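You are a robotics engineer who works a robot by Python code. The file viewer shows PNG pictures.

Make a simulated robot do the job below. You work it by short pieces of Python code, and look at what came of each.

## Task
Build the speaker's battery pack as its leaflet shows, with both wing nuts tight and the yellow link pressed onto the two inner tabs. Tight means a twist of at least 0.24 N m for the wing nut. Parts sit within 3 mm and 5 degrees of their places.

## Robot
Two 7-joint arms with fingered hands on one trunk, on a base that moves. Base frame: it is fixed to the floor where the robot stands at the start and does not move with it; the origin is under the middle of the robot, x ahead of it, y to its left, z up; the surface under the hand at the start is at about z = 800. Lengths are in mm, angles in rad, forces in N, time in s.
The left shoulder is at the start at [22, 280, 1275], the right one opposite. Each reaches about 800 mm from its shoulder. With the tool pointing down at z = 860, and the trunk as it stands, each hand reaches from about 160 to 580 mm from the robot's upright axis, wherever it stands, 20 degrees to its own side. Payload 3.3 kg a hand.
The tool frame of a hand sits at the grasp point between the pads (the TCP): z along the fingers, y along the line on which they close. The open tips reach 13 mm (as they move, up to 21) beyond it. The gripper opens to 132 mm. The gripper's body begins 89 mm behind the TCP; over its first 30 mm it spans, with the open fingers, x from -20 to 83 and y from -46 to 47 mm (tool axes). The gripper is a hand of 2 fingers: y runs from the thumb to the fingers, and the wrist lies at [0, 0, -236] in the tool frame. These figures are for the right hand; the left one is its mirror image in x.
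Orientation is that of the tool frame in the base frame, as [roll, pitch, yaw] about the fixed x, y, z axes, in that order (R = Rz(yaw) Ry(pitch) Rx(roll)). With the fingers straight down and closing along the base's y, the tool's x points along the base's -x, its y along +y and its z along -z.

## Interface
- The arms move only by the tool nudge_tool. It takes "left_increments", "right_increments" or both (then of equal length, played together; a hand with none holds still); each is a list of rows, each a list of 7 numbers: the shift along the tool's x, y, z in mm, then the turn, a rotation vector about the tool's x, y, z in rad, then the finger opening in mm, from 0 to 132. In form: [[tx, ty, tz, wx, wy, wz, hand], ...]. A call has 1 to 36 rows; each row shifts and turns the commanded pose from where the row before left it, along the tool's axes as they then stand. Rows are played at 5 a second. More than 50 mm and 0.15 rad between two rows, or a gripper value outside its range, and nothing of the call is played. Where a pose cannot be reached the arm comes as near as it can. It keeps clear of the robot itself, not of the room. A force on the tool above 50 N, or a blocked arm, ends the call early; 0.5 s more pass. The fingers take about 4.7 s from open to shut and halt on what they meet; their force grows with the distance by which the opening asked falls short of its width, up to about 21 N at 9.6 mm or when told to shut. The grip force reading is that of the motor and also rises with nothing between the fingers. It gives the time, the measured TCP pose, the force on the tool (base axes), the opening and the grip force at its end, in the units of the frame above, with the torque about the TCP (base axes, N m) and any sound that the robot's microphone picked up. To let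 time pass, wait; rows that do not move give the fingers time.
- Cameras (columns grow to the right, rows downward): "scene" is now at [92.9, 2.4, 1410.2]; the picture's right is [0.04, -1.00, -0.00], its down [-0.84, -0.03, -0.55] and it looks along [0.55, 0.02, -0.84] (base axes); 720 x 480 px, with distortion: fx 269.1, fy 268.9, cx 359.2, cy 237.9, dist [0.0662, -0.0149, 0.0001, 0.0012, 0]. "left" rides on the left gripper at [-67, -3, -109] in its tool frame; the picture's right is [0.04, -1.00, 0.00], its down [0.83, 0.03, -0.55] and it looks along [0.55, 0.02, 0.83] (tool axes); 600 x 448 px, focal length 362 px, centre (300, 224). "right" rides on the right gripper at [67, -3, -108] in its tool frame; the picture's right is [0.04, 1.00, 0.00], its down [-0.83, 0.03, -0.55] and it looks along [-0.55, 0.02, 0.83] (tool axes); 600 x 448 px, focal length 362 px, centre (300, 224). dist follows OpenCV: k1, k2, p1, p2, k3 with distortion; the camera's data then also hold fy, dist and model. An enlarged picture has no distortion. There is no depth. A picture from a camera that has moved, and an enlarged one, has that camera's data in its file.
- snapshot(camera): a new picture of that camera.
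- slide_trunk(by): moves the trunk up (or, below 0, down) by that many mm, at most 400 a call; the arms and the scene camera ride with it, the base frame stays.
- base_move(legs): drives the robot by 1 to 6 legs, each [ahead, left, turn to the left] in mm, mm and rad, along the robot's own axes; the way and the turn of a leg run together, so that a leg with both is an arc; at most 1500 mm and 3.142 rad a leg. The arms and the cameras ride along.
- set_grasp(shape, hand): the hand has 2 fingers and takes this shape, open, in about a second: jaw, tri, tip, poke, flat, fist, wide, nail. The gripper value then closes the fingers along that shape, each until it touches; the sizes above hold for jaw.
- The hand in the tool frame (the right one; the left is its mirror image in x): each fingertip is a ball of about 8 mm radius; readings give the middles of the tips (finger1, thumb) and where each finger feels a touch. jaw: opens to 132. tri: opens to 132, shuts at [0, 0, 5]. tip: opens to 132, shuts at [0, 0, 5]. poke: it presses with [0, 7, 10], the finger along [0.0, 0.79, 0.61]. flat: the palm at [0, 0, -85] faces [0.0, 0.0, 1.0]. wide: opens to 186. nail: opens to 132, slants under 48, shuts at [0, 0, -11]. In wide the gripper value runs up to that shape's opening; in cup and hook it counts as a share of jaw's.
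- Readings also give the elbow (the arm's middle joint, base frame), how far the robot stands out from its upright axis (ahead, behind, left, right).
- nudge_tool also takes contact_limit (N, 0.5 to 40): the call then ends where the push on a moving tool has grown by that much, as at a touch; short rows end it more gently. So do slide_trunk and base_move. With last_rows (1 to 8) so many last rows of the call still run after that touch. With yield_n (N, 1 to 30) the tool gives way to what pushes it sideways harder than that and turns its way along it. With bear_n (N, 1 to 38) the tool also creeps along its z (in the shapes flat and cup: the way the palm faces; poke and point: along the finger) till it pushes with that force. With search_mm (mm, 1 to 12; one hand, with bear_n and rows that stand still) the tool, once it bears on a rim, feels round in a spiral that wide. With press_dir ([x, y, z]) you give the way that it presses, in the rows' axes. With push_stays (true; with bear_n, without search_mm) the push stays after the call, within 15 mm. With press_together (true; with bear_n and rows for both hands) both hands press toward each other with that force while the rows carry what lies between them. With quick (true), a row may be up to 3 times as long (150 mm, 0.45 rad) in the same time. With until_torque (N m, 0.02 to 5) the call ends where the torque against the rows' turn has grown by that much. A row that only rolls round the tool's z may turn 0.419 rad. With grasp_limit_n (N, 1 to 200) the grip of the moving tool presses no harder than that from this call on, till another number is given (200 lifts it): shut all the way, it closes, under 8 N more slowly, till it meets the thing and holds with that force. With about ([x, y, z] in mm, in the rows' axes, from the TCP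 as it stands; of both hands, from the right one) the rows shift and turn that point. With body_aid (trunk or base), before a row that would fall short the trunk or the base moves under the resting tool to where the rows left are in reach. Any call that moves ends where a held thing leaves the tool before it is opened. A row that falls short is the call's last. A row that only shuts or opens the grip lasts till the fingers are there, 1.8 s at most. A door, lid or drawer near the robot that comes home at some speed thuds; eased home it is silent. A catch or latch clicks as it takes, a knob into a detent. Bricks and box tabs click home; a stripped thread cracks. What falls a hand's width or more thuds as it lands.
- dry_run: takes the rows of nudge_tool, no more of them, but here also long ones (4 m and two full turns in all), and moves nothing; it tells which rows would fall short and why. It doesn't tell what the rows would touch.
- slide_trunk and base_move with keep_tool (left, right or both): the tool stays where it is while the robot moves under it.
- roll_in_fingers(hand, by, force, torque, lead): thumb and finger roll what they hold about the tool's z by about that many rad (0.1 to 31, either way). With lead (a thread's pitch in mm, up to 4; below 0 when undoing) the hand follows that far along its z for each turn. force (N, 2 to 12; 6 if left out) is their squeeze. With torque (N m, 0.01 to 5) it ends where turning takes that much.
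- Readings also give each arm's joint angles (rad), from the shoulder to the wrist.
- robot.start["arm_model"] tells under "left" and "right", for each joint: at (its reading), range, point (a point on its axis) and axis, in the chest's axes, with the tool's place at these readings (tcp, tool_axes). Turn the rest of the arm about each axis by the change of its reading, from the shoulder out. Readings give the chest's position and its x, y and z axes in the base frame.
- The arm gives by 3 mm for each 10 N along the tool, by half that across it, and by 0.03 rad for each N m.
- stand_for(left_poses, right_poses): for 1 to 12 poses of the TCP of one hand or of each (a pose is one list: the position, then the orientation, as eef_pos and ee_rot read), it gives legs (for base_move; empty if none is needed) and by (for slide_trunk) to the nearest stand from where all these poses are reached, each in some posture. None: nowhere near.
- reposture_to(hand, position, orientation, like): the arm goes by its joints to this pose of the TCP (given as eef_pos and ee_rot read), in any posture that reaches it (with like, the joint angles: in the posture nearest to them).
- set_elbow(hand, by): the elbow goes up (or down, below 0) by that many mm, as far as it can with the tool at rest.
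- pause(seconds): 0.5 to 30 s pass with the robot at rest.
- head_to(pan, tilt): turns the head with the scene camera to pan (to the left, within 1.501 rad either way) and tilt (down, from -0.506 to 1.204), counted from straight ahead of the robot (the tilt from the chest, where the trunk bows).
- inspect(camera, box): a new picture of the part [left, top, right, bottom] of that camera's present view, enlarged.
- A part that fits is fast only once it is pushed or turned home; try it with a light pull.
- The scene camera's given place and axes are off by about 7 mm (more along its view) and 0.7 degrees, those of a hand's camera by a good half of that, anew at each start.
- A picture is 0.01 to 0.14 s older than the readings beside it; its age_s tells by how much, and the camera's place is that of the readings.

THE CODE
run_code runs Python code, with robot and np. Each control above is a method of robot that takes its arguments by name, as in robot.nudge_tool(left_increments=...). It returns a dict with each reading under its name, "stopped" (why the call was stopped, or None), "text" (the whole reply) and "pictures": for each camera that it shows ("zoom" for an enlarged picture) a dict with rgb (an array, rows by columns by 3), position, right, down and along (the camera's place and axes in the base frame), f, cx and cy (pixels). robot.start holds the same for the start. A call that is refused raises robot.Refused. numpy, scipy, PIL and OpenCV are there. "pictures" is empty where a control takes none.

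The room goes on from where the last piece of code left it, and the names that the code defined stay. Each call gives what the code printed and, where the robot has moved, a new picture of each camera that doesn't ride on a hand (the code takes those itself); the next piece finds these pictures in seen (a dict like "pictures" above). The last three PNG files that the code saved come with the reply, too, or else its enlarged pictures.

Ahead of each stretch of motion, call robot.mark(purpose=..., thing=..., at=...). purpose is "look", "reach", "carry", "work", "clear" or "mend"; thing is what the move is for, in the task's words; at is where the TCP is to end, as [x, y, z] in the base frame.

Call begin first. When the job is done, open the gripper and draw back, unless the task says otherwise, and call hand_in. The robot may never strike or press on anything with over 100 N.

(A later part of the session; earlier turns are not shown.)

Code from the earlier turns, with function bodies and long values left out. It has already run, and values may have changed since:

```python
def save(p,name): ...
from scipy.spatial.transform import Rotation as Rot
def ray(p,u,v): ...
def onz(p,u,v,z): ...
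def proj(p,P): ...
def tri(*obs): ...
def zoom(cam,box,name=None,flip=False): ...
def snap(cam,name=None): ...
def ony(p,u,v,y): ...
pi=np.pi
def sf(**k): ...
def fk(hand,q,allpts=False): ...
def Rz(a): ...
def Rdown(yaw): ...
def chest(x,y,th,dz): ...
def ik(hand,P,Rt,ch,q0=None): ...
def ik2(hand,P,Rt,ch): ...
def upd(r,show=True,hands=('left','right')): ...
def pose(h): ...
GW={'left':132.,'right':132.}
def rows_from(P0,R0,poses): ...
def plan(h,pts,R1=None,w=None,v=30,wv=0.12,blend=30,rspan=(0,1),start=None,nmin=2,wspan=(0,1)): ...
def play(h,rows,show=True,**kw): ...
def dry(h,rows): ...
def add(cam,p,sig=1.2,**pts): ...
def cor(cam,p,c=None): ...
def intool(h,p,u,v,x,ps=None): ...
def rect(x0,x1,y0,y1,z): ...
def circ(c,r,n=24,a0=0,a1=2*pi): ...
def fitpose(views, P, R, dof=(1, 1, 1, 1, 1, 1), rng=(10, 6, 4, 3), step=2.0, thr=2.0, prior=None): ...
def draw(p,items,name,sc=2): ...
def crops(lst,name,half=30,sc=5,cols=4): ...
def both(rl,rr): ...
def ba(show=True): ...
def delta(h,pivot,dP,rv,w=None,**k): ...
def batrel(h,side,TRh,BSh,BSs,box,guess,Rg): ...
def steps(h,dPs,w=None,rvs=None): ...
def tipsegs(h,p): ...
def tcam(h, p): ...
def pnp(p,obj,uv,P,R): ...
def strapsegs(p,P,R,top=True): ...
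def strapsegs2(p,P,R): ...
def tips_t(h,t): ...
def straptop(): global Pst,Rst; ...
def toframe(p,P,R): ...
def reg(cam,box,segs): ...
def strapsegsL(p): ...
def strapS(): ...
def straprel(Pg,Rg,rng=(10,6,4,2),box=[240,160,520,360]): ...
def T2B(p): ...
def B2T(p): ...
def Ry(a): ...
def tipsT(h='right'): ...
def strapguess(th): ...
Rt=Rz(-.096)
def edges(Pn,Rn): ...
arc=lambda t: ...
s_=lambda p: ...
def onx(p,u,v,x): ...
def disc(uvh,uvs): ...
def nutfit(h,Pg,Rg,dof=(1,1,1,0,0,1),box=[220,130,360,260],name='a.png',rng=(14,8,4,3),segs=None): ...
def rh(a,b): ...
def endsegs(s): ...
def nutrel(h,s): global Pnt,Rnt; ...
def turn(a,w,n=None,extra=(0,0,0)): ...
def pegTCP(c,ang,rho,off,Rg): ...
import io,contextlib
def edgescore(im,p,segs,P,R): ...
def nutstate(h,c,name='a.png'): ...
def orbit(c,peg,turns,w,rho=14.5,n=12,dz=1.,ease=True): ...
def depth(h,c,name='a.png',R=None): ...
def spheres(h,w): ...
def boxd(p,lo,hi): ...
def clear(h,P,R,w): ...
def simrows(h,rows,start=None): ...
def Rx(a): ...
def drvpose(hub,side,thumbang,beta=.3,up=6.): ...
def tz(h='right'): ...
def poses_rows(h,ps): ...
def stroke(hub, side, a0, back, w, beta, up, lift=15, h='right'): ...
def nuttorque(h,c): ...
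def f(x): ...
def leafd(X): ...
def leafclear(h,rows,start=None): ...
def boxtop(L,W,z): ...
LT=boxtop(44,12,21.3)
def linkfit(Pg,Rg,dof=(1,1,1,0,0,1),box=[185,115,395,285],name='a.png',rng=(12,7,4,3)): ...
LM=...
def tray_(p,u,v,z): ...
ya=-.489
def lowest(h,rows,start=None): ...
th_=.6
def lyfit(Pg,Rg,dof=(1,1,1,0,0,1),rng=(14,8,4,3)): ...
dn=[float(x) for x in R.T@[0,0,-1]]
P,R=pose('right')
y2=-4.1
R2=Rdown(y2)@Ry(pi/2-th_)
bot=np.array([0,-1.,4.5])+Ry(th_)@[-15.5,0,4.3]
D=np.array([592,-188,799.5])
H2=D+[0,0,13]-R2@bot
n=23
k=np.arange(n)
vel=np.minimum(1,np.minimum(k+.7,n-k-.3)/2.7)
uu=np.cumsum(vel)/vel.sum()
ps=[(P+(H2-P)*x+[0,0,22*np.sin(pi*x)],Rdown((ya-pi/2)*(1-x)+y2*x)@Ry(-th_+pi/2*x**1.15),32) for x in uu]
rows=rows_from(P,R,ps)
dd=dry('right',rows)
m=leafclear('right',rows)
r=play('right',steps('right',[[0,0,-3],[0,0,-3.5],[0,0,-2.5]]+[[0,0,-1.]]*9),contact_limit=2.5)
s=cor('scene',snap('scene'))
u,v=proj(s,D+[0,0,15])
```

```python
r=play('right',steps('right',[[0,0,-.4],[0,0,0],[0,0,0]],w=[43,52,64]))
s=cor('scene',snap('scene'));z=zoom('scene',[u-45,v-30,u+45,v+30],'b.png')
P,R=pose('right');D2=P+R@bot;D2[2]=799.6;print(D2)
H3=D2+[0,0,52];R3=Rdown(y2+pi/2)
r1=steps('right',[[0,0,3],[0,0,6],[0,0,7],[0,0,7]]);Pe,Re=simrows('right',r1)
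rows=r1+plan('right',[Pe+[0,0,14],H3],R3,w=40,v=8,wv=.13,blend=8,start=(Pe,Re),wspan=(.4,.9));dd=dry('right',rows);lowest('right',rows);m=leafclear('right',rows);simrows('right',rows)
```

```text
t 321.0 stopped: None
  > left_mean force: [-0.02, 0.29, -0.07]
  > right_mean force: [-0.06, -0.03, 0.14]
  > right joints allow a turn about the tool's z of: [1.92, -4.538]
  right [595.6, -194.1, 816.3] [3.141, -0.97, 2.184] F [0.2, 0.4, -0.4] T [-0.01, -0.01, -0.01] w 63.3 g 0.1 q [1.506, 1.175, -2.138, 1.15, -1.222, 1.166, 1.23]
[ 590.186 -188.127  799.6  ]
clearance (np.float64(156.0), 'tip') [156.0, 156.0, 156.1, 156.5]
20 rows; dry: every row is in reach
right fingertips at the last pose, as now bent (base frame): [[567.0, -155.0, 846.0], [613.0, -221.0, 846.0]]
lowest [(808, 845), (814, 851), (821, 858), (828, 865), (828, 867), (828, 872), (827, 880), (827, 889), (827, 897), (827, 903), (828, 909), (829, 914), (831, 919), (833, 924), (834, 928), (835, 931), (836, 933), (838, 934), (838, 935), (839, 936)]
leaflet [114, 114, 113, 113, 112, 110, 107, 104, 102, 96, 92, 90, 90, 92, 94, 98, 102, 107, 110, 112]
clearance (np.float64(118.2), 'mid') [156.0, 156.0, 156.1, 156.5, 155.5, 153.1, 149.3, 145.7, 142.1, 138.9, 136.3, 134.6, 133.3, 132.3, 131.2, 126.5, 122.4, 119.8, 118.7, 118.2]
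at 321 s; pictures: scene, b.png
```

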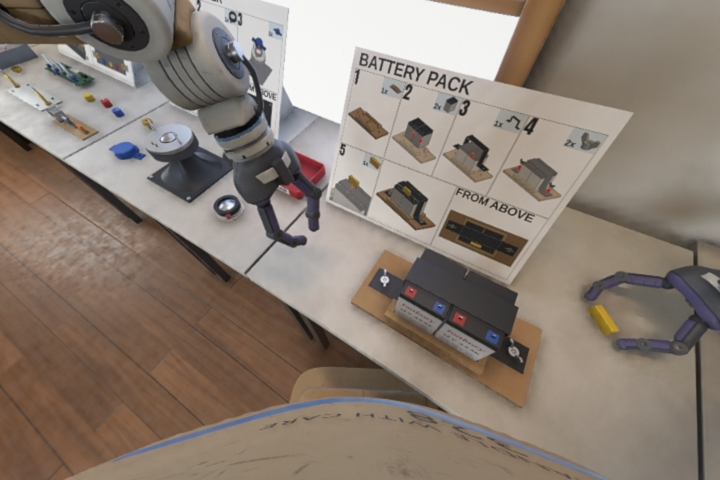

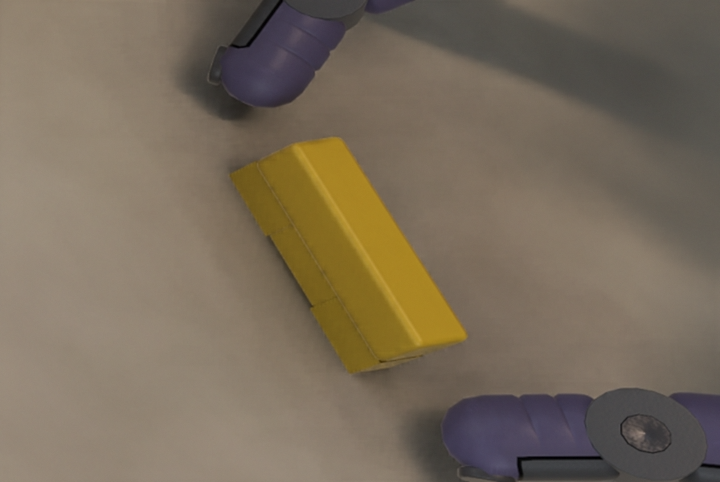

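```python
H3=D2+[0,0,55]
r1=steps('right',[[0,0,3],[0,0,6],[0,0,8],[0,0,9],[0,0,8]]);Pe,Re=simrows('right',r1)
rows=r1+plan('right',[Pe+[0,0,12],H3],R3,w=40,v=8,wv=.12,blend=8,start=(Pe,Re),wspan=(.4,.9));dd=dry('right',rows);lowest('right',rows)
if 'every row' in dd['text']:
    robot.mark(purpose='reach',thing='yellow link',at=list(D2+[0,0,21]))
    r=play('right',rows);print(r['right_fingertips'])
    P,R=pose('right');t=tcam('right',zoom('right',[195,80,385,222]))
    Plk,Rlk=fitpose([(t,LT)],R.T@(D2-P),R.T@Rz(y2+pi/2),dof=(1,1,0,0,0,1),rng=(16,8,4),step=1,thr=1.5)
    print(P+R@Plk,Rot.from_matrix(R@Rlk).as_euler('xyz'))
    Plk,Rlk=linkfit(Plk,Rlk,box=[195,80,385,222],rng=(6,4,3))
```

```text
clearance (np.float64(156.0), 'tip') [156.0, 156.0, 156.1, 156.7, 157.6]
23 rows; dry: every row is in reach
right fingertips at the last pose, as now bent (base frame): [[567.0, -155.0, 849.0], [613.0, -221.0, 849.0]]
lowest [(808, 845), (814, 851), (822, 859), (831, 868), (839, 876), (839, 878), (839, 882), (838, 889), (838, 897), (837, 904), (837, 910), (838, 915), (839, 920), (840, 924), (840, 928), (840, 931), (840, 933), (840, 935), (840, 936), (841, 937), (841, 938), (841, 939), (842, 939)]
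t 325.9 stopped: None
  > right joints allow a turn about the tool's z of: [2.094, -3.84]
  right [590.2, -186.7, 854.7] [3.139, -0.008, -2.529] F [0.7, -1.0, 0.2] T [0.01, 0.02, -0.03] w 40.3 g 0.1 q [2.135, 1.243, -2.183, 2.316, -1.382, 0.047, 0.833]
[[0.0, 28.5, 5.4], [0.3, -29.1, 5.3]]
fit [-0.57 -0.75 55.1 ] [-3.139 -0.008 -0.005] n 100 med 0.26
[ 590.659 -187.126  799.594] [-0.     0.    -2.524]
fit [-1.3  -0.74 55.41] [-3.139 -0.008 -0.008] n 182 med 0.55
at 326 s; pictures: scene, a.png
```

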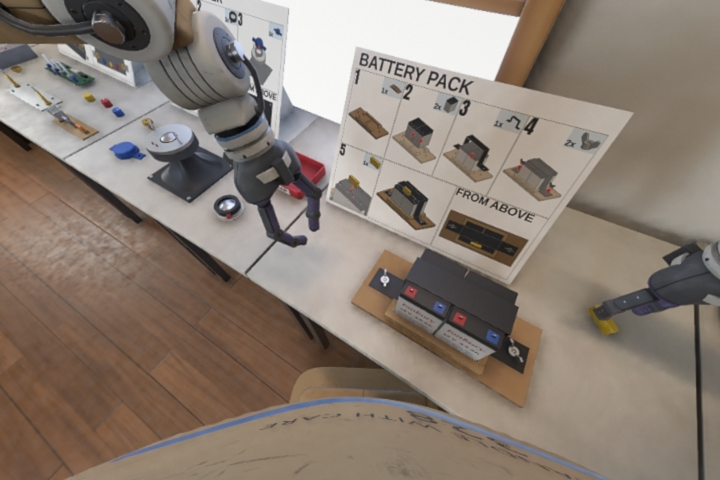

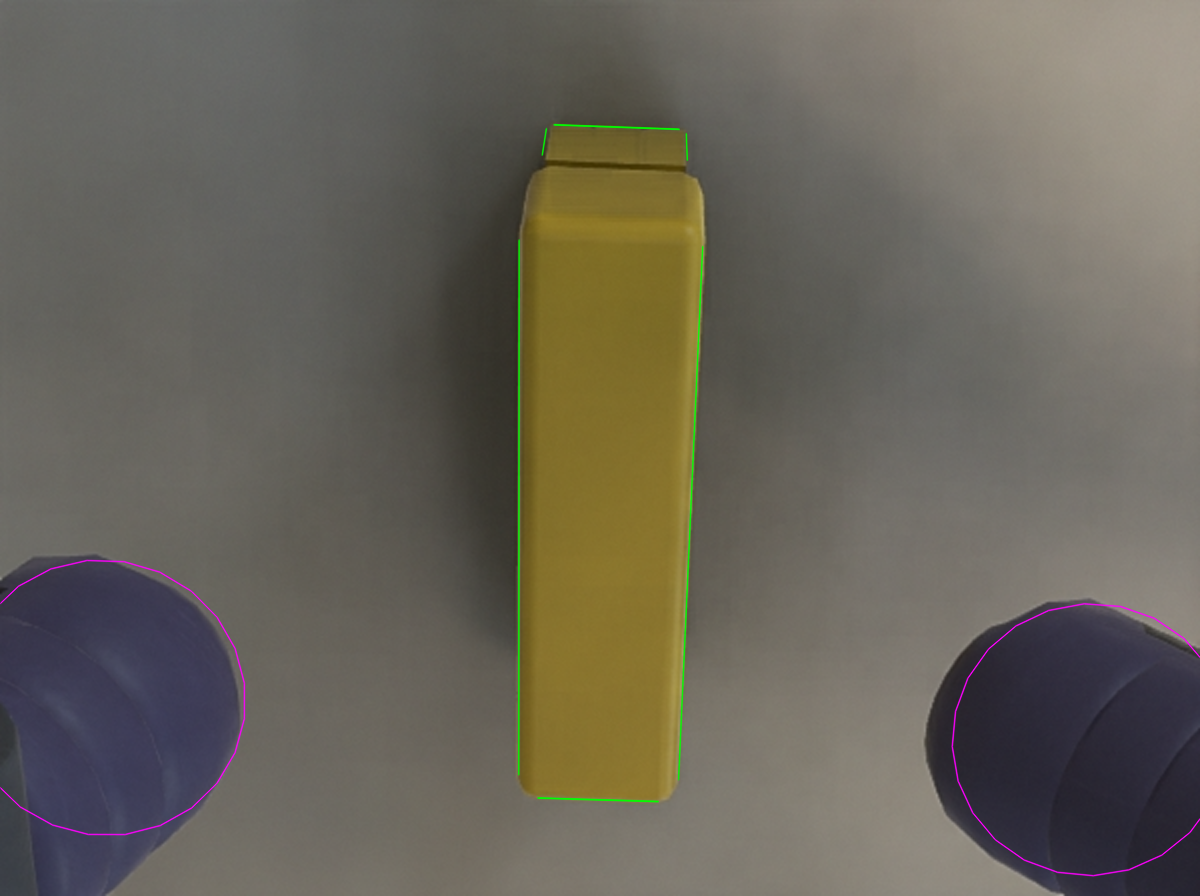

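```python
rows=[[-.5,.2,3,0,0,0,40],[-.5,.2,5,0,0,0,40],[-.3,.1,5,0,0,0,40]]+[[0,0,4.8,0,0,0,40]]*4+[[0,0,2.3,0,0,0,36],[0,0,0,0,0,0,22]]
r=play('right',rows,contact_limit=4,grasp_limit_n=200);print(r['right_fingertips'])
Plk,Rlk=linkfit(Plk-[-1.3,.5,34.5],Rlk,box=[185,105,395,275])
```

```text
t 328.7 stopped: None
  > right joints allow a turn about the tool's z of: [2.094, -3.665]
  right [591.1, -186.9, 819.2] [3.14, -0.001, -2.527] F [0.2, -0.3, 0.1] T [-0.02, 0.02, -0.04] w 20.1 g 0.1 q [2.011, 1.23, -2.213, 2.271, -1.285, -0.066, 0.796]
[[0.0, 16.4, 3.8], [-0.5, -16.8, 3.6]]
fit [-0.12 -2.17 21.14] [-3.139 -0.008 -0.005] n 179 med 0.51
at 329 s; pictures: scene, a.png
```

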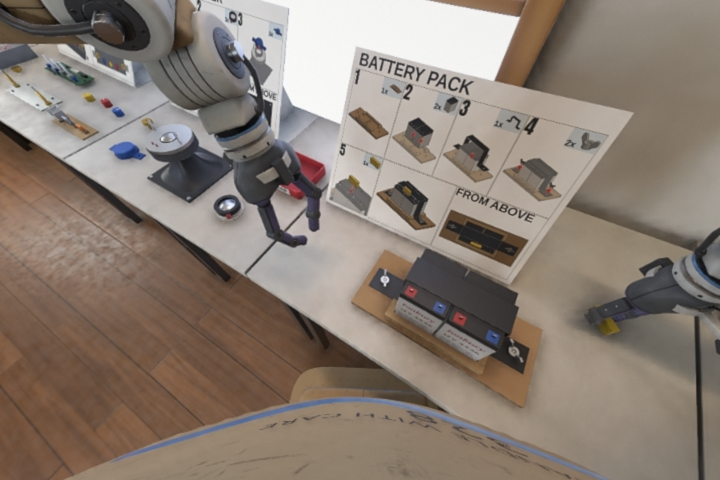

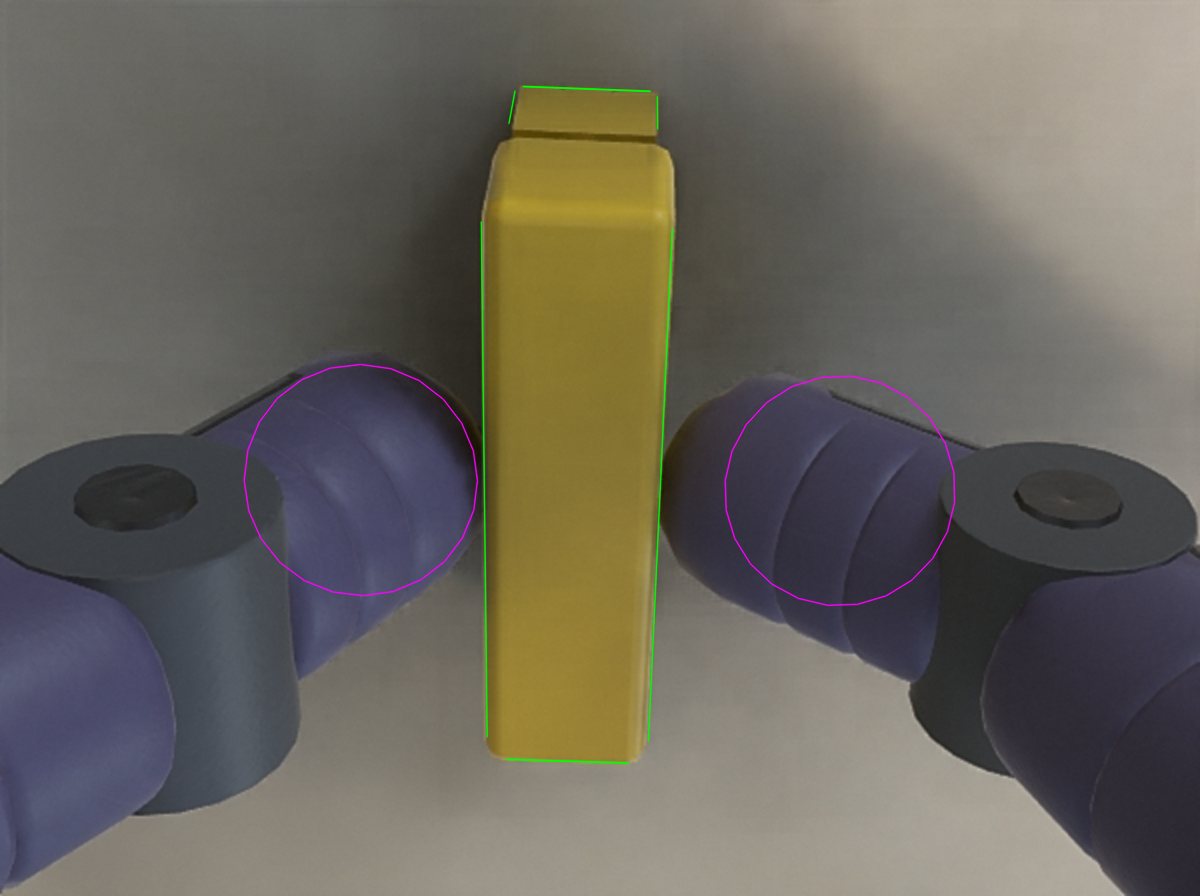

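```python
r=play('right',[[0,0,0,0,0,0,0]]*2);print(r['right_fingertips'])
Plk,Rlk=linkfit(Plk,Rlk,box=[185,105,395,275],dof=(1,)*6)
```

```text
t 330.1 stopped: None
  > left_mean force: [-0.05, 0.1, -0.07]
  > right_mean force: [0.23, 0.12, 0.31]
  > right_touch: [[0.9, 6.4, 5.3], [0.2, -5.2, 4.5]]
  > right joints allow a turn about the tool's z of: [2.094, -3.665]
  right [591.0, -186.9, 819.2] [3.14, -0.001, -2.527] F [0.7, 0.6, 0.5] T [-0.02, 0.0, 0.0] w 6.8 g 21.2 q [2.009, 1.23, -2.213, 2.271, -1.285, -0.068, 0.796]
[[-0.7, 10.6, 4.6], [0.4, -10.7, 3.8]]
fit [ 0.66 -1.02 19.45] [-3.109  0.061 -0.005] n 176 med 0.38
at 330 s; pictures: scene, a.png
```

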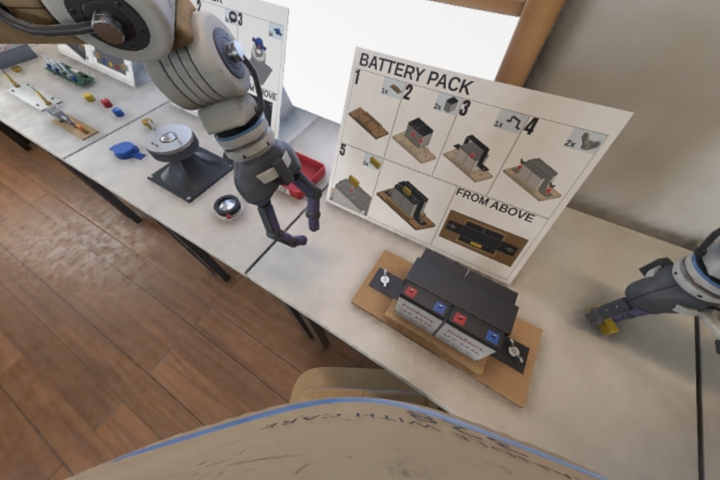

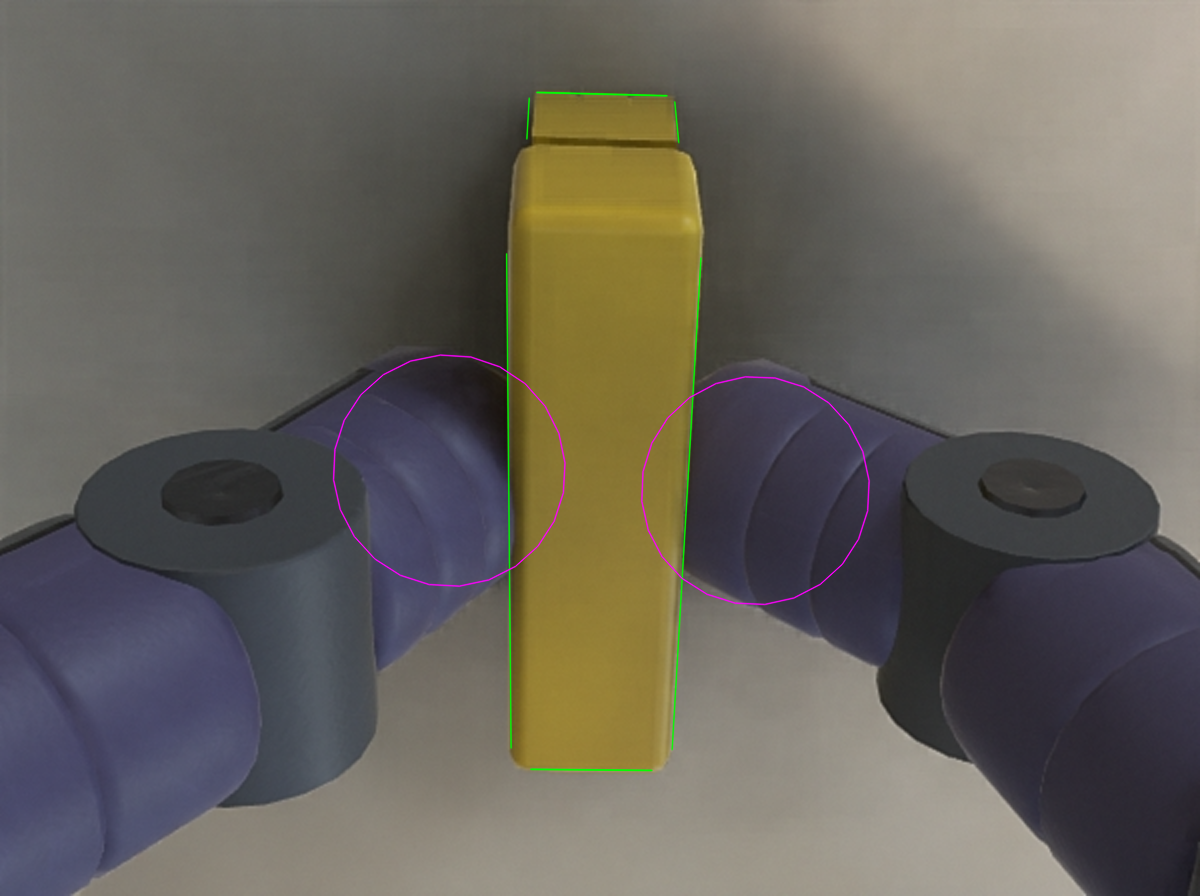

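```python
P,R=pose('right');R4=Rdown(-1.667);H4=np.array([443.3,56.2,930.])-R4@[0,-1,20.5]
rows=plan('right',[P+[0,0,40],[585,-120,950],[510,25,962],H4],R4,w=0,v=28,wv=.1,blend=50,rspan=(.12,.95))
dd=dry('right',rows);simrows('right',rows);m=leafclear('right',rows)
if 'every row' in dd['text'] and m>30:
    robot.mark(purpose='carry',thing='yellow link',at=list(H4-[0,0,10]))
    r=play('right',rows)
    snap('right','a.png');ZA=zoom('left',[262,325,388,419],'b.png',flip=True)
    s=cor('scene',snap('scene'));u,v=proj(s,[443,56,925]);ZB=zoom('scene',[u-45,v-30,u+45,v+30],'c.png')
```

```text
16 rows; dry: every row is in reach
right fingertips at the last pose, as now bent (base frame): [[431.0, 58.0, 945.0], [453.0, 56.0, 946.0]]
clearance (np.float64(16.8), 'tip') [123.5, 130.0, 122.6, 111.9, 104.6, 98.6, 83.8, 67.4, 47.3, 35.1, 34.1, 31.8, 29.9, 22.2, 17.5, 16.8]
leaflet [110, 114, 114, 109, 104, 99, 92, 91, 95, 106, 120, 135, 154, 174, 186, 192]
t 334.3 stopped: None
  > right_touch: [[0.1, 6.9, 5.3], [0.2, -5.4, 3.6]]
  > right joints allow a turn about the tool's z of: [1.745, -4.014]
  right [442.3, 57.7, 949.7] [-3.141, -0.001, -1.672] F [-0.7, 0.6, -0.3] T [0.02, 0.01, 0.01] w 6.7 g 21.0 q [2.271, 0.199, -1.752, 2.384, -1.058, 0.408, 1.182]
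at 334 s; pictures: scene, a.png, b.png, c.png
```

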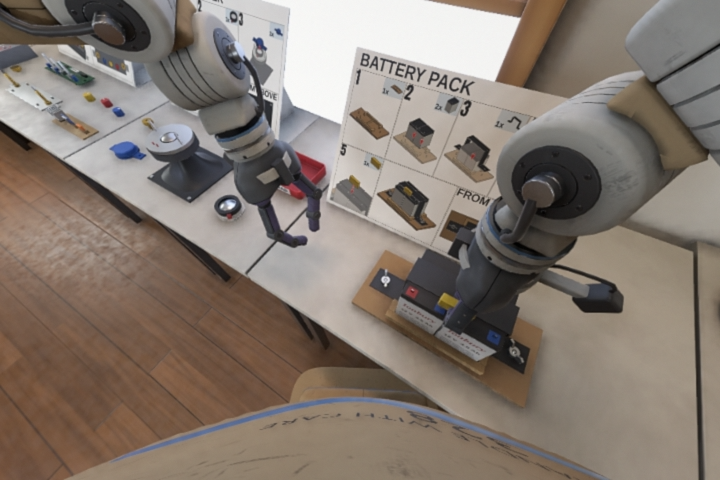

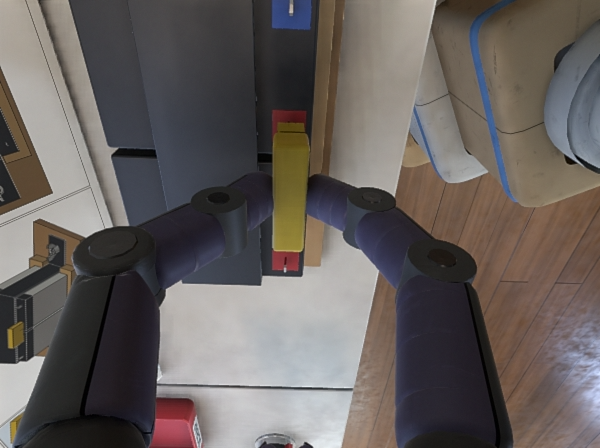

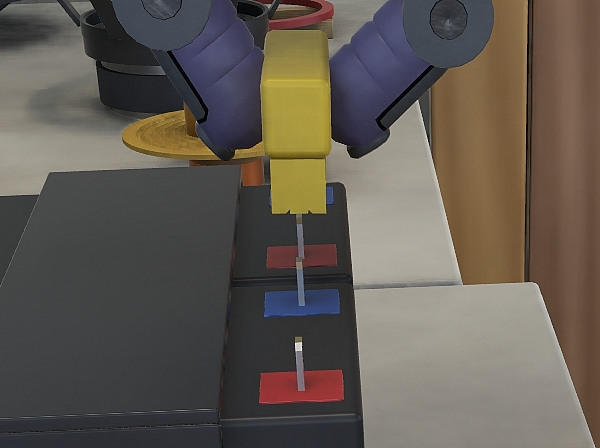

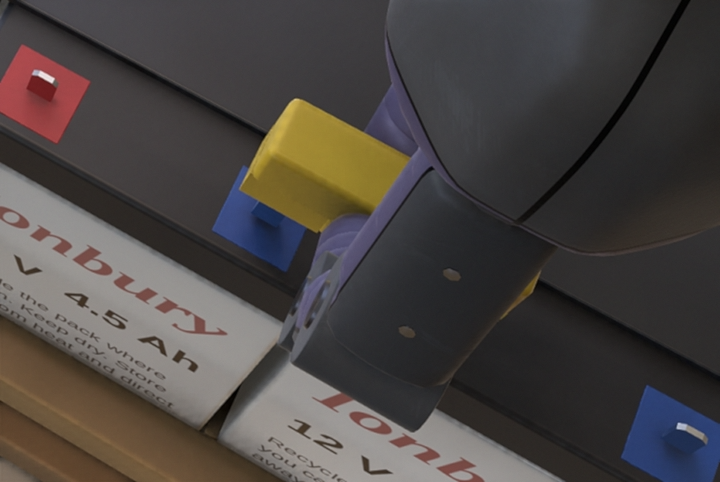

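```python
A_=cor('left',ZA);B_=cor('scene',ZB);fl=lambda u,v:(600-u,448-v)
cK,e1=tri((B_,239,189),(A_,*fl(326.5,213)));cP,e2=tri((B_,211,230),(A_,*fl(339.5,314)));print(cK,e1,cP,e2)
d_=Rt.T@(cK-cP);print(d_)
# link centre = corner + (5,-22); tab middle = patch corner + (7,-7-14.6)
print('link - tabs',d_+[5,-22,0]-[7,-21.6,0])
Plk,Rlk=linkfit(Plk,Rlk,box=[185,105,395,275],dof=(1,)*6)
P,R=pose('right');t0=tcam('right',zoom('right',[100,0,480,284]))
PA=[]
for yc in(14.6,-14.6,58.6,-58.6):
    c=[(-7,yc-7,0),(7,yc-7,0),(7,yc+7,0),(-7,yc+7,0)];e=[(c[i],c[(i+1)%4]) for i in range(4)]
    PA+={14.6:[],-14.6:[e[0]],58.6:[e[2]]*2,-58.6:e[1:]}[yc]
Pp_,Rp_=fitpose([(t0,PA)],R.T@(np.array([443.3,56.2,911.5])-P),R.T@Rt,dof=(1,1,1,0,0,1),rng=(10,5,3),step=.5)
draw(t0,[(PA,Pp_,Rp_),(LM,Plk,Rlk)],'b.png',2);print('link in tab frame',Rp_.T@(Plk-Pp_),Rot.from_matrix(Rp_.T@Rlk).as_euler('xyz'))
Pl2,Rl2=linkfit(Plk,R.T@Rz(-1.667)@Rx(.02),box=[185,105,395,275]);print('level fit',Rp_.T@(Pl2-Pp_))
```

```text
[441.016  78.712 929.512] [0.15, 0.15] [439.545  79.044 911.606] [0.2, 0.2]
[ 1.496 -0.189 17.906]
link - tabs [-0.504 -0.589 17.906]
fit [ 0.49 -0.88 19.26] [-3.117  0.027  0.004] n 164 med 0.31
fit [-0.69 -1.73 38.65] [-3.141 -0.001 -1.578] n 147 med 0.28
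link in tab frame [-0.865 -1.152 19.389] [ 0.025 -0.028 -1.583]
fit [ 0.22 -0.78 19.46] [-3.122 -0.001  0.001] n 162 med 0.39
level fit [-0.967 -0.884 19.191]
at 334 s; pictures: b.png, a.png
```

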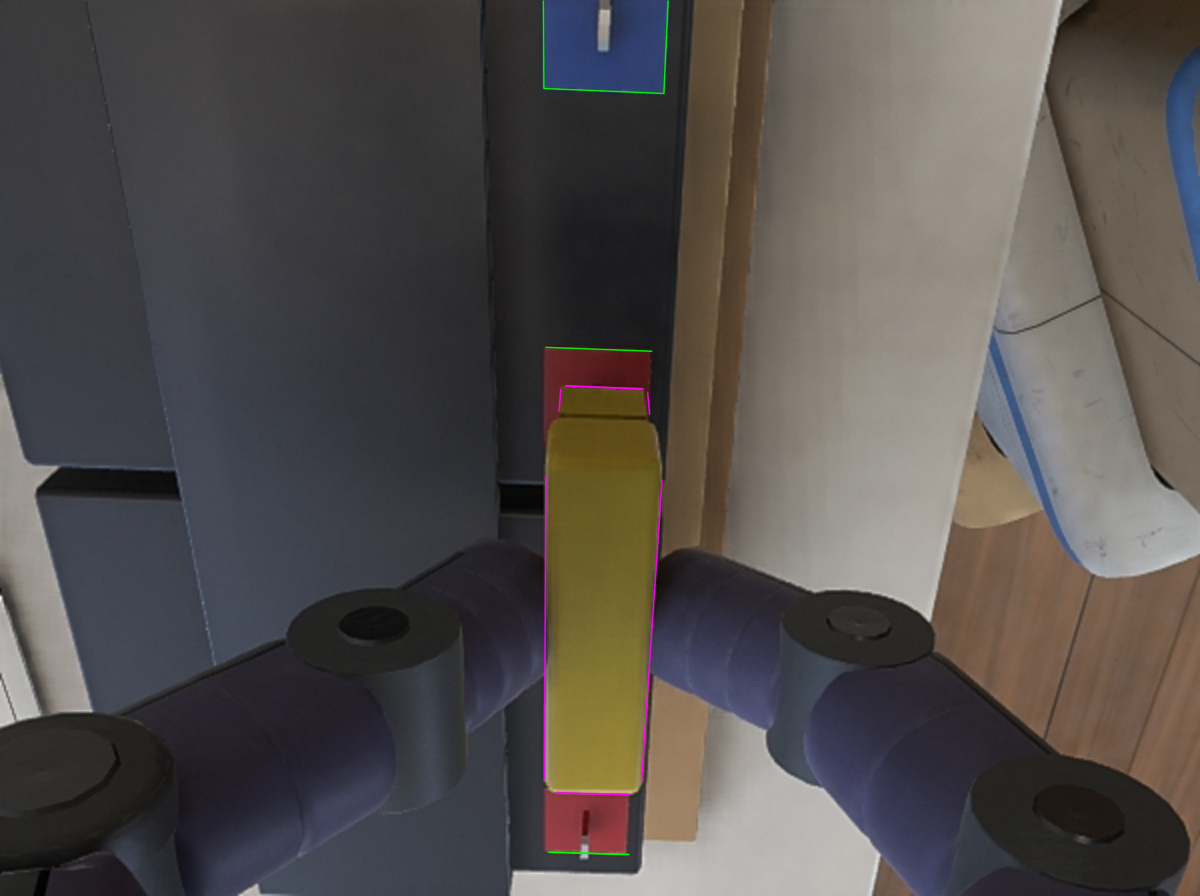

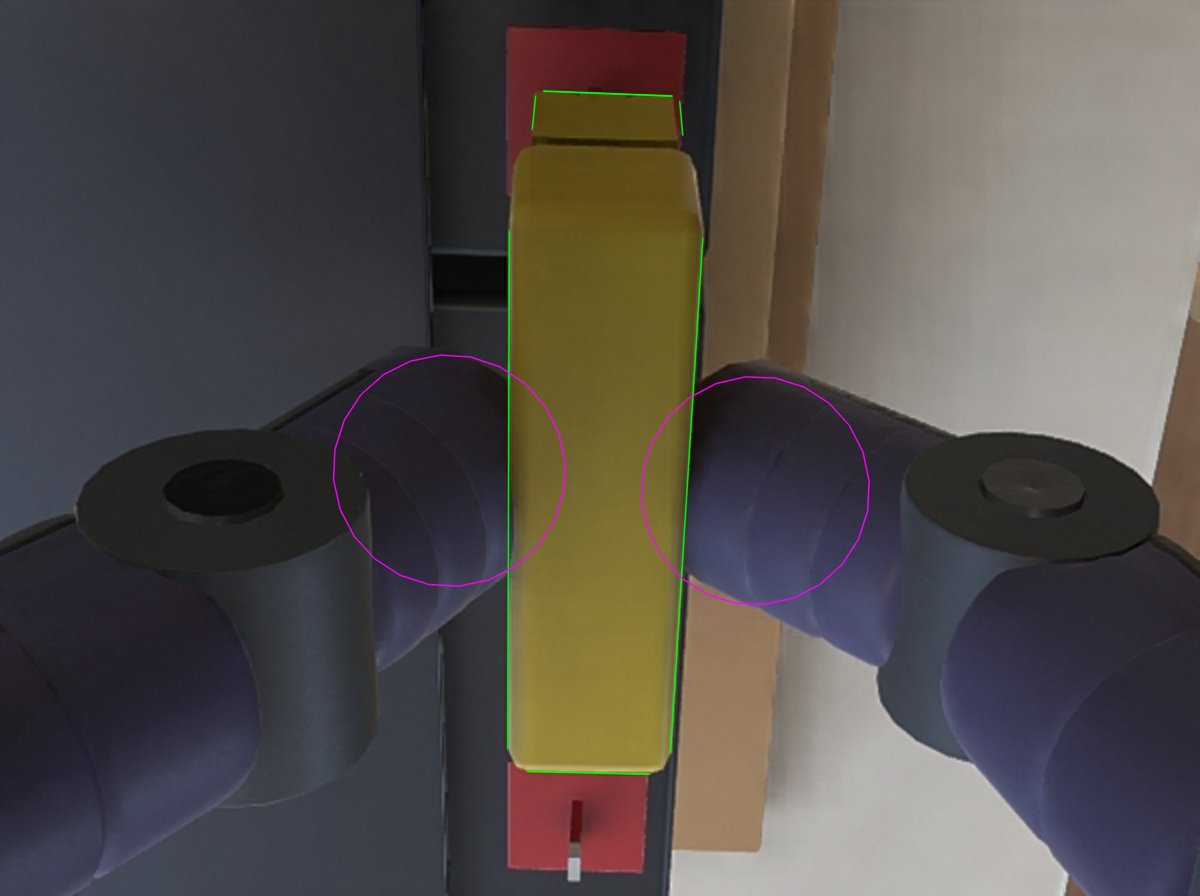

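```python
c_=Rt@[.7,.8,0]
r=play('right',steps('right',[c_/2+[0,0,-2.5],c_/2+[0,0,-3],[0,0,-2],[0,0,-.7]],rvs=[[0,0,.005],[0,0,.004]]),contact_limit=4)
def linkrel(show=True):
    global Plk,Rlk,Pp_,Rp_
    P,R=pose('right')
    with contextlib.redirect_stdout(io.StringIO()):
        Plk,Rlk=linkfit(Plk,Rlk,box=[185,105,395,275],name='/tmp/x.jpg')
        t0=tcam('right',zoom('right',[100,0,500,299]))
        Pp_,Rp_=fitpose([(t0,PA)],R.T@(TABS-P),R.T@Rt,dof=(1,1,1,0,0,1),rng=(10,5,3),step=.5)
    draw(t0,[(PA,Pp_,Rp_),(LM,Plk,Rlk)],'a.png',1);print('link in tool',Plk,'link in tab frame',Rp_.T@(Plk-Pp_),Rot.from_matrix(Rp_.T@Rlk).as_euler('xyz'))
    A=zoom('left',[275,330,375,405],'b.png',flip=True)
    s=cor('scene',snap('scene'));u,v=proj(s,[443,56,918]);B=zoom('scene',[u-36,v-24,u+36,v+24],'c.png');return A,B
TABS=P+R@Pp_;Plk,Rlk=Pl2,Rl2
ZA,ZB=linkrel()
```

```text
t 335.4 stopped: None
  > right_touch: [[0.3, 7.4, 5.1], [0.3, -5.4, 3.9]]
  > right joints allow a turn about the tool's z of: [1.745, -4.014]
  right [442.8, 58.0, 941.9] [3.139, -0.004, -1.663] F [0.2, 0.1, -0.3] T [0.03, -0.04, -0.02] w 6.7 g 20.1 q [2.262, 0.183, -1.785, 2.381, -1.037, 0.379, 1.171]
link in tool [ 0.233 -0.75  19.434] link in tab frame [-0.5    0.641  5.566] [ 0.017 -0.003 -1.569]
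at 335 s; pictures: scene, a.png, b.png, c.png
```

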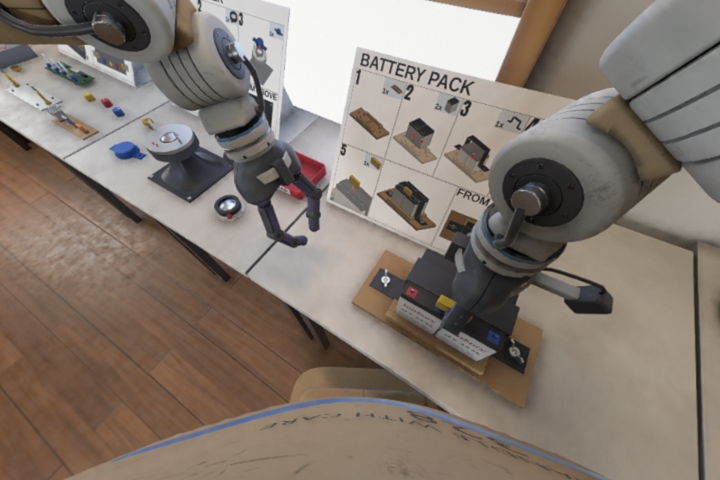

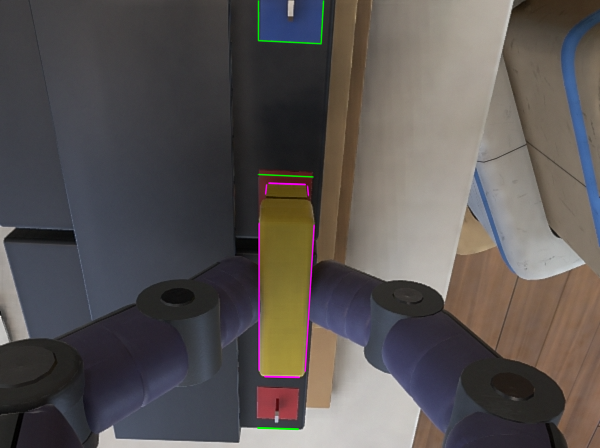

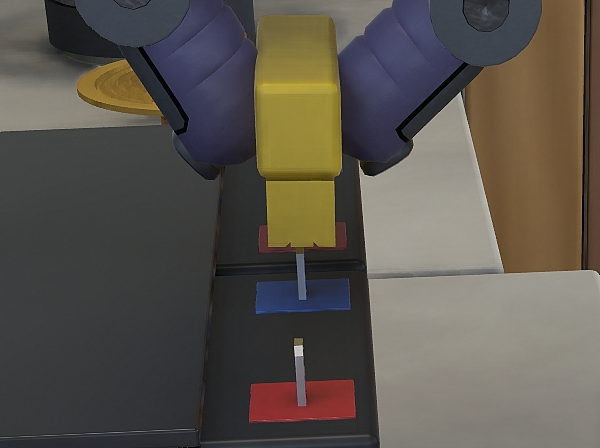

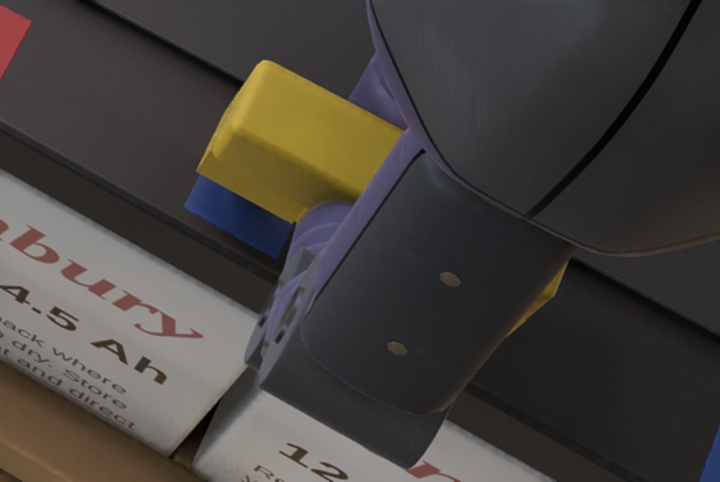

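```python
A_=cor('left',ZA);B_=cor('scene',ZB)
cK,e1=tri((B_,196,172),(A_,*fl(335.5,246.5)));cP,e2=tri((B_,184,208),(A_,*fl(350,309)));off=Rt.T@(cK-cP)+[5,-22,0]-[7,-21.6,0];print(off,e1,e2)
if abs(off[0])<1 and abs(off[1])<1.2:
    P,R=pose('right');robot.mark(purpose='work',thing='yellow link',at=list(P-[0,0,10.3]))
    c_=-Rt@[off[0],off[1],0]
    r=play('right',steps('right',[c_+[0,0,-1]]+[[0,0,-1.]]*14),contact_limit=14);print(r['right_fingertips'])
    PA=PA[:1]+PA[3:];ZA,ZB=linkrel()
```

```text
[-0.345  0.751  9.375] [0.24, 0.24] [0.23, 0.23]
t 338.6 stopped: None
  > right_touch: [[0.1, 6.0, 4.9], [-0.3, -6.6, 3.9]]
  > right joints allow a turn about the tool's z of: [1.745, -4.014]
  > heard: snap
  right [443.0, 57.1, 931.3] [3.139, -0.002, -1.663] F [0.1, -2.3, 12.4] T [0.02, 0.03, 0.04] w 7.2 g 20.6 q [2.232, 0.175, -1.805, 2.384, -1.038, 0.337, 1.169]
[[-0.7, 10.6, 4.6], [0.4, -10.7, 3.8]]
link in tool [ 0.352 -1.073 18.495] link in tab frame [ 0.532 -1.238  4.628] [ 0.017 -0.001 -1.572]
at 339 s; pictures: scene, a.png, b.png, c.png
```

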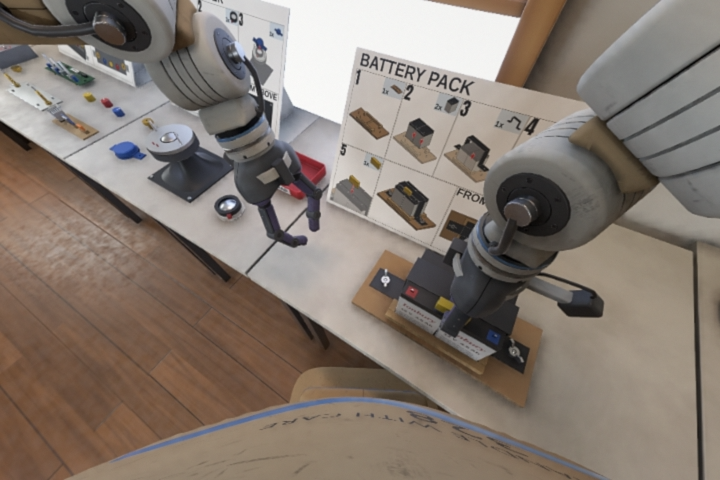

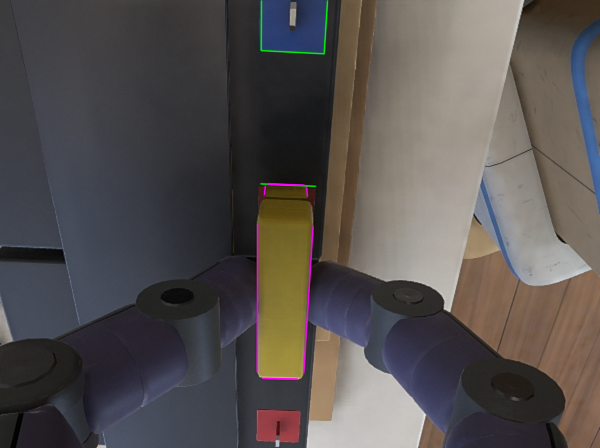

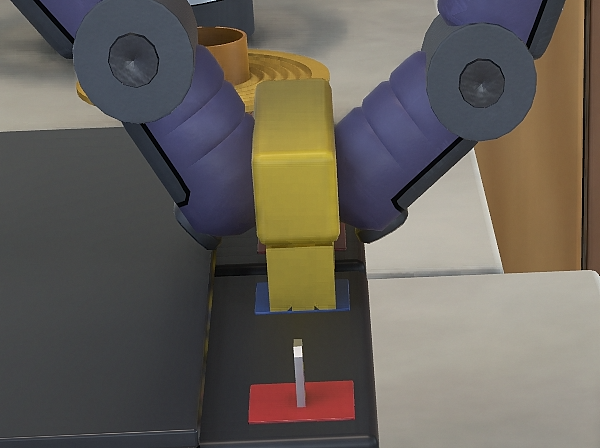

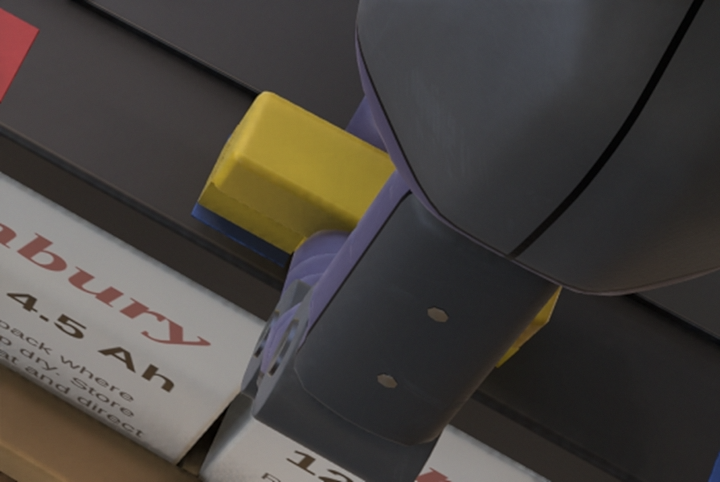

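```python
r=play('right',steps('right',[[0,0,2],[0,0,2],[0,0,1.5],[0,0,1.2],[0,0,0],[0,0,0]]))
ZA2=zoom('left',[275,330,375,405],'b.png',flip=True)
s=cor('scene',snap('scene'));u,v=proj(s,[443,56,918]);B=zoom('scene',[u-36,v-24,u+36,v+24],'c.png')
```

```text
t 339.9 stopped: None
  > left_mean force: [-0.14, -0.18, 0.16]
  > right_mean force: [-0.97, -0.67, -4.88]
  > right_touch: [[-0.3, 5.8, 5.2], [0.5, -5.3, 3.5]]
  > right joints allow a turn about the tool's z of: [1.745, -4.014]
  right [443.6, 56.8, 932.5] [3.139, -0.004, -1.663] F [-1.6, -0.9, -5.1] T [-0.01, 0.01, 0.0] w 6.7 g 20.8 q [2.236, 0.176, -1.799, 2.386, -1.04, 0.344, 1.171]
at 340 s; pictures: scene, b.png, c.png
```

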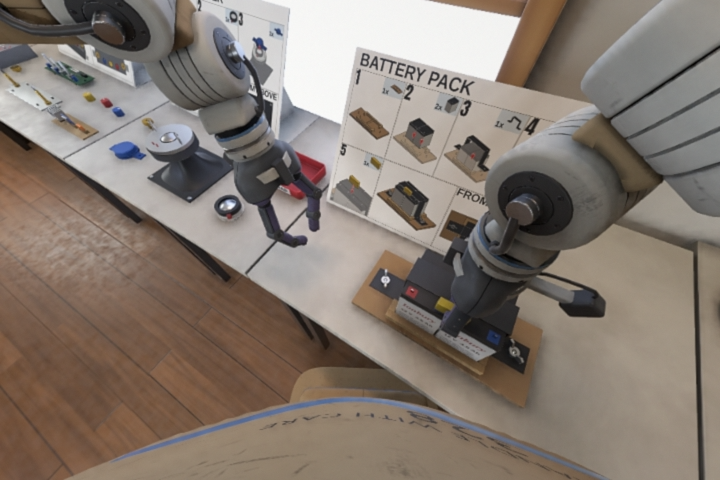

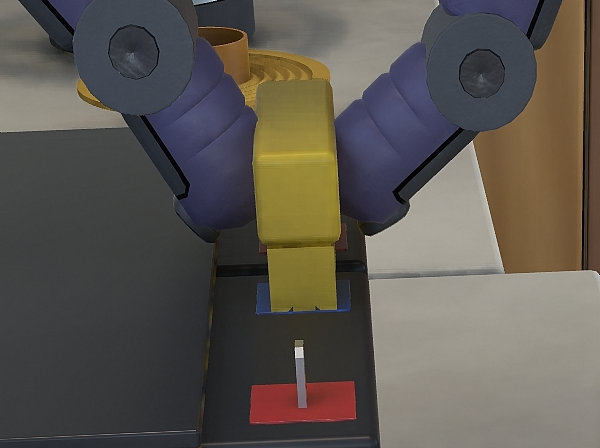

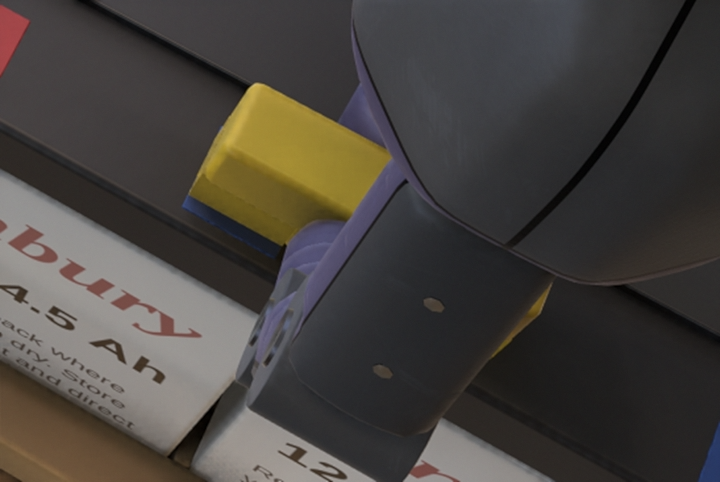

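```python
r1=steps('right',[[0,0,-1.5],[0,0,0]],w=[0,45]);Pe,Re=simrows('right',r1);A=np.array([580,-150,985.])
GW['right']=45
rows=r1+plan('right',[Pe+[0,0,50],[515,15,990],A],Rdown(-1.9),w=80,v=20,blend=22,start=(Pe,Re))
dd=dry('right',rows);simrows('right',rows);m=leafclear('right',rows)
if 'every row' in dd['text'] and m>30:
    robot.mark(purpose='clear',thing='yellow link',at=list(A))
    r=play('right',rows)
    s=cor('scene',snap('scene'));ZF=zoom('scene',[335,245,575,415],'a.png')
    ZA=zoom('left',[275,330,375,405],'b.png',flip=True)
    u,v=proj(s,[443,56,918]);ZB=zoom('scene',[u-36,v-24,u+36,v+24],'c.png')
else: GW['right']=0
```

```text
clearance (np.float64(-0.4), 'tip') [-0.4, 2.8]
20 rows; dry: every row is in reach
right fingertips at the last pose, as now bent (base frame): [[570.0, -146.0, 982.0], [591.0, -153.0, 983.0]]
clearance (np.float64(-0.4), 'tip') [-0.4, 2.8, 7.8, 19.8, 38.9, 51.1, 50.6, 52.9, 58.5, 61.4, 61.2, 60.7, 61.3, 66.2, 74.8, 86.1, 98.5, 112.0, 120.9, 124.4]
leaflet [181, 165, 167, 173, 181, 178, 164, 149, 134, 122, 112, 103, 96, 91, 91, 95, 102, 112, 119, 122]
t 345.9 stopped: None
  > right joints allow a turn about the tool's z of: [2.618, -3.316]
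  right [580.9, -148.8, 988.4] [-3.138, 0.002, -1.891] F [-0.5, 0.8, -0.3] T [-0.02, 0.0, -0.02] w 78.6 g 0.1 q [2.625, 1.031, -2.187, 2.361, -1.447, 0.534, 0.377]
at 346 s; pictures: scene, a.png, b.png, c.png
```

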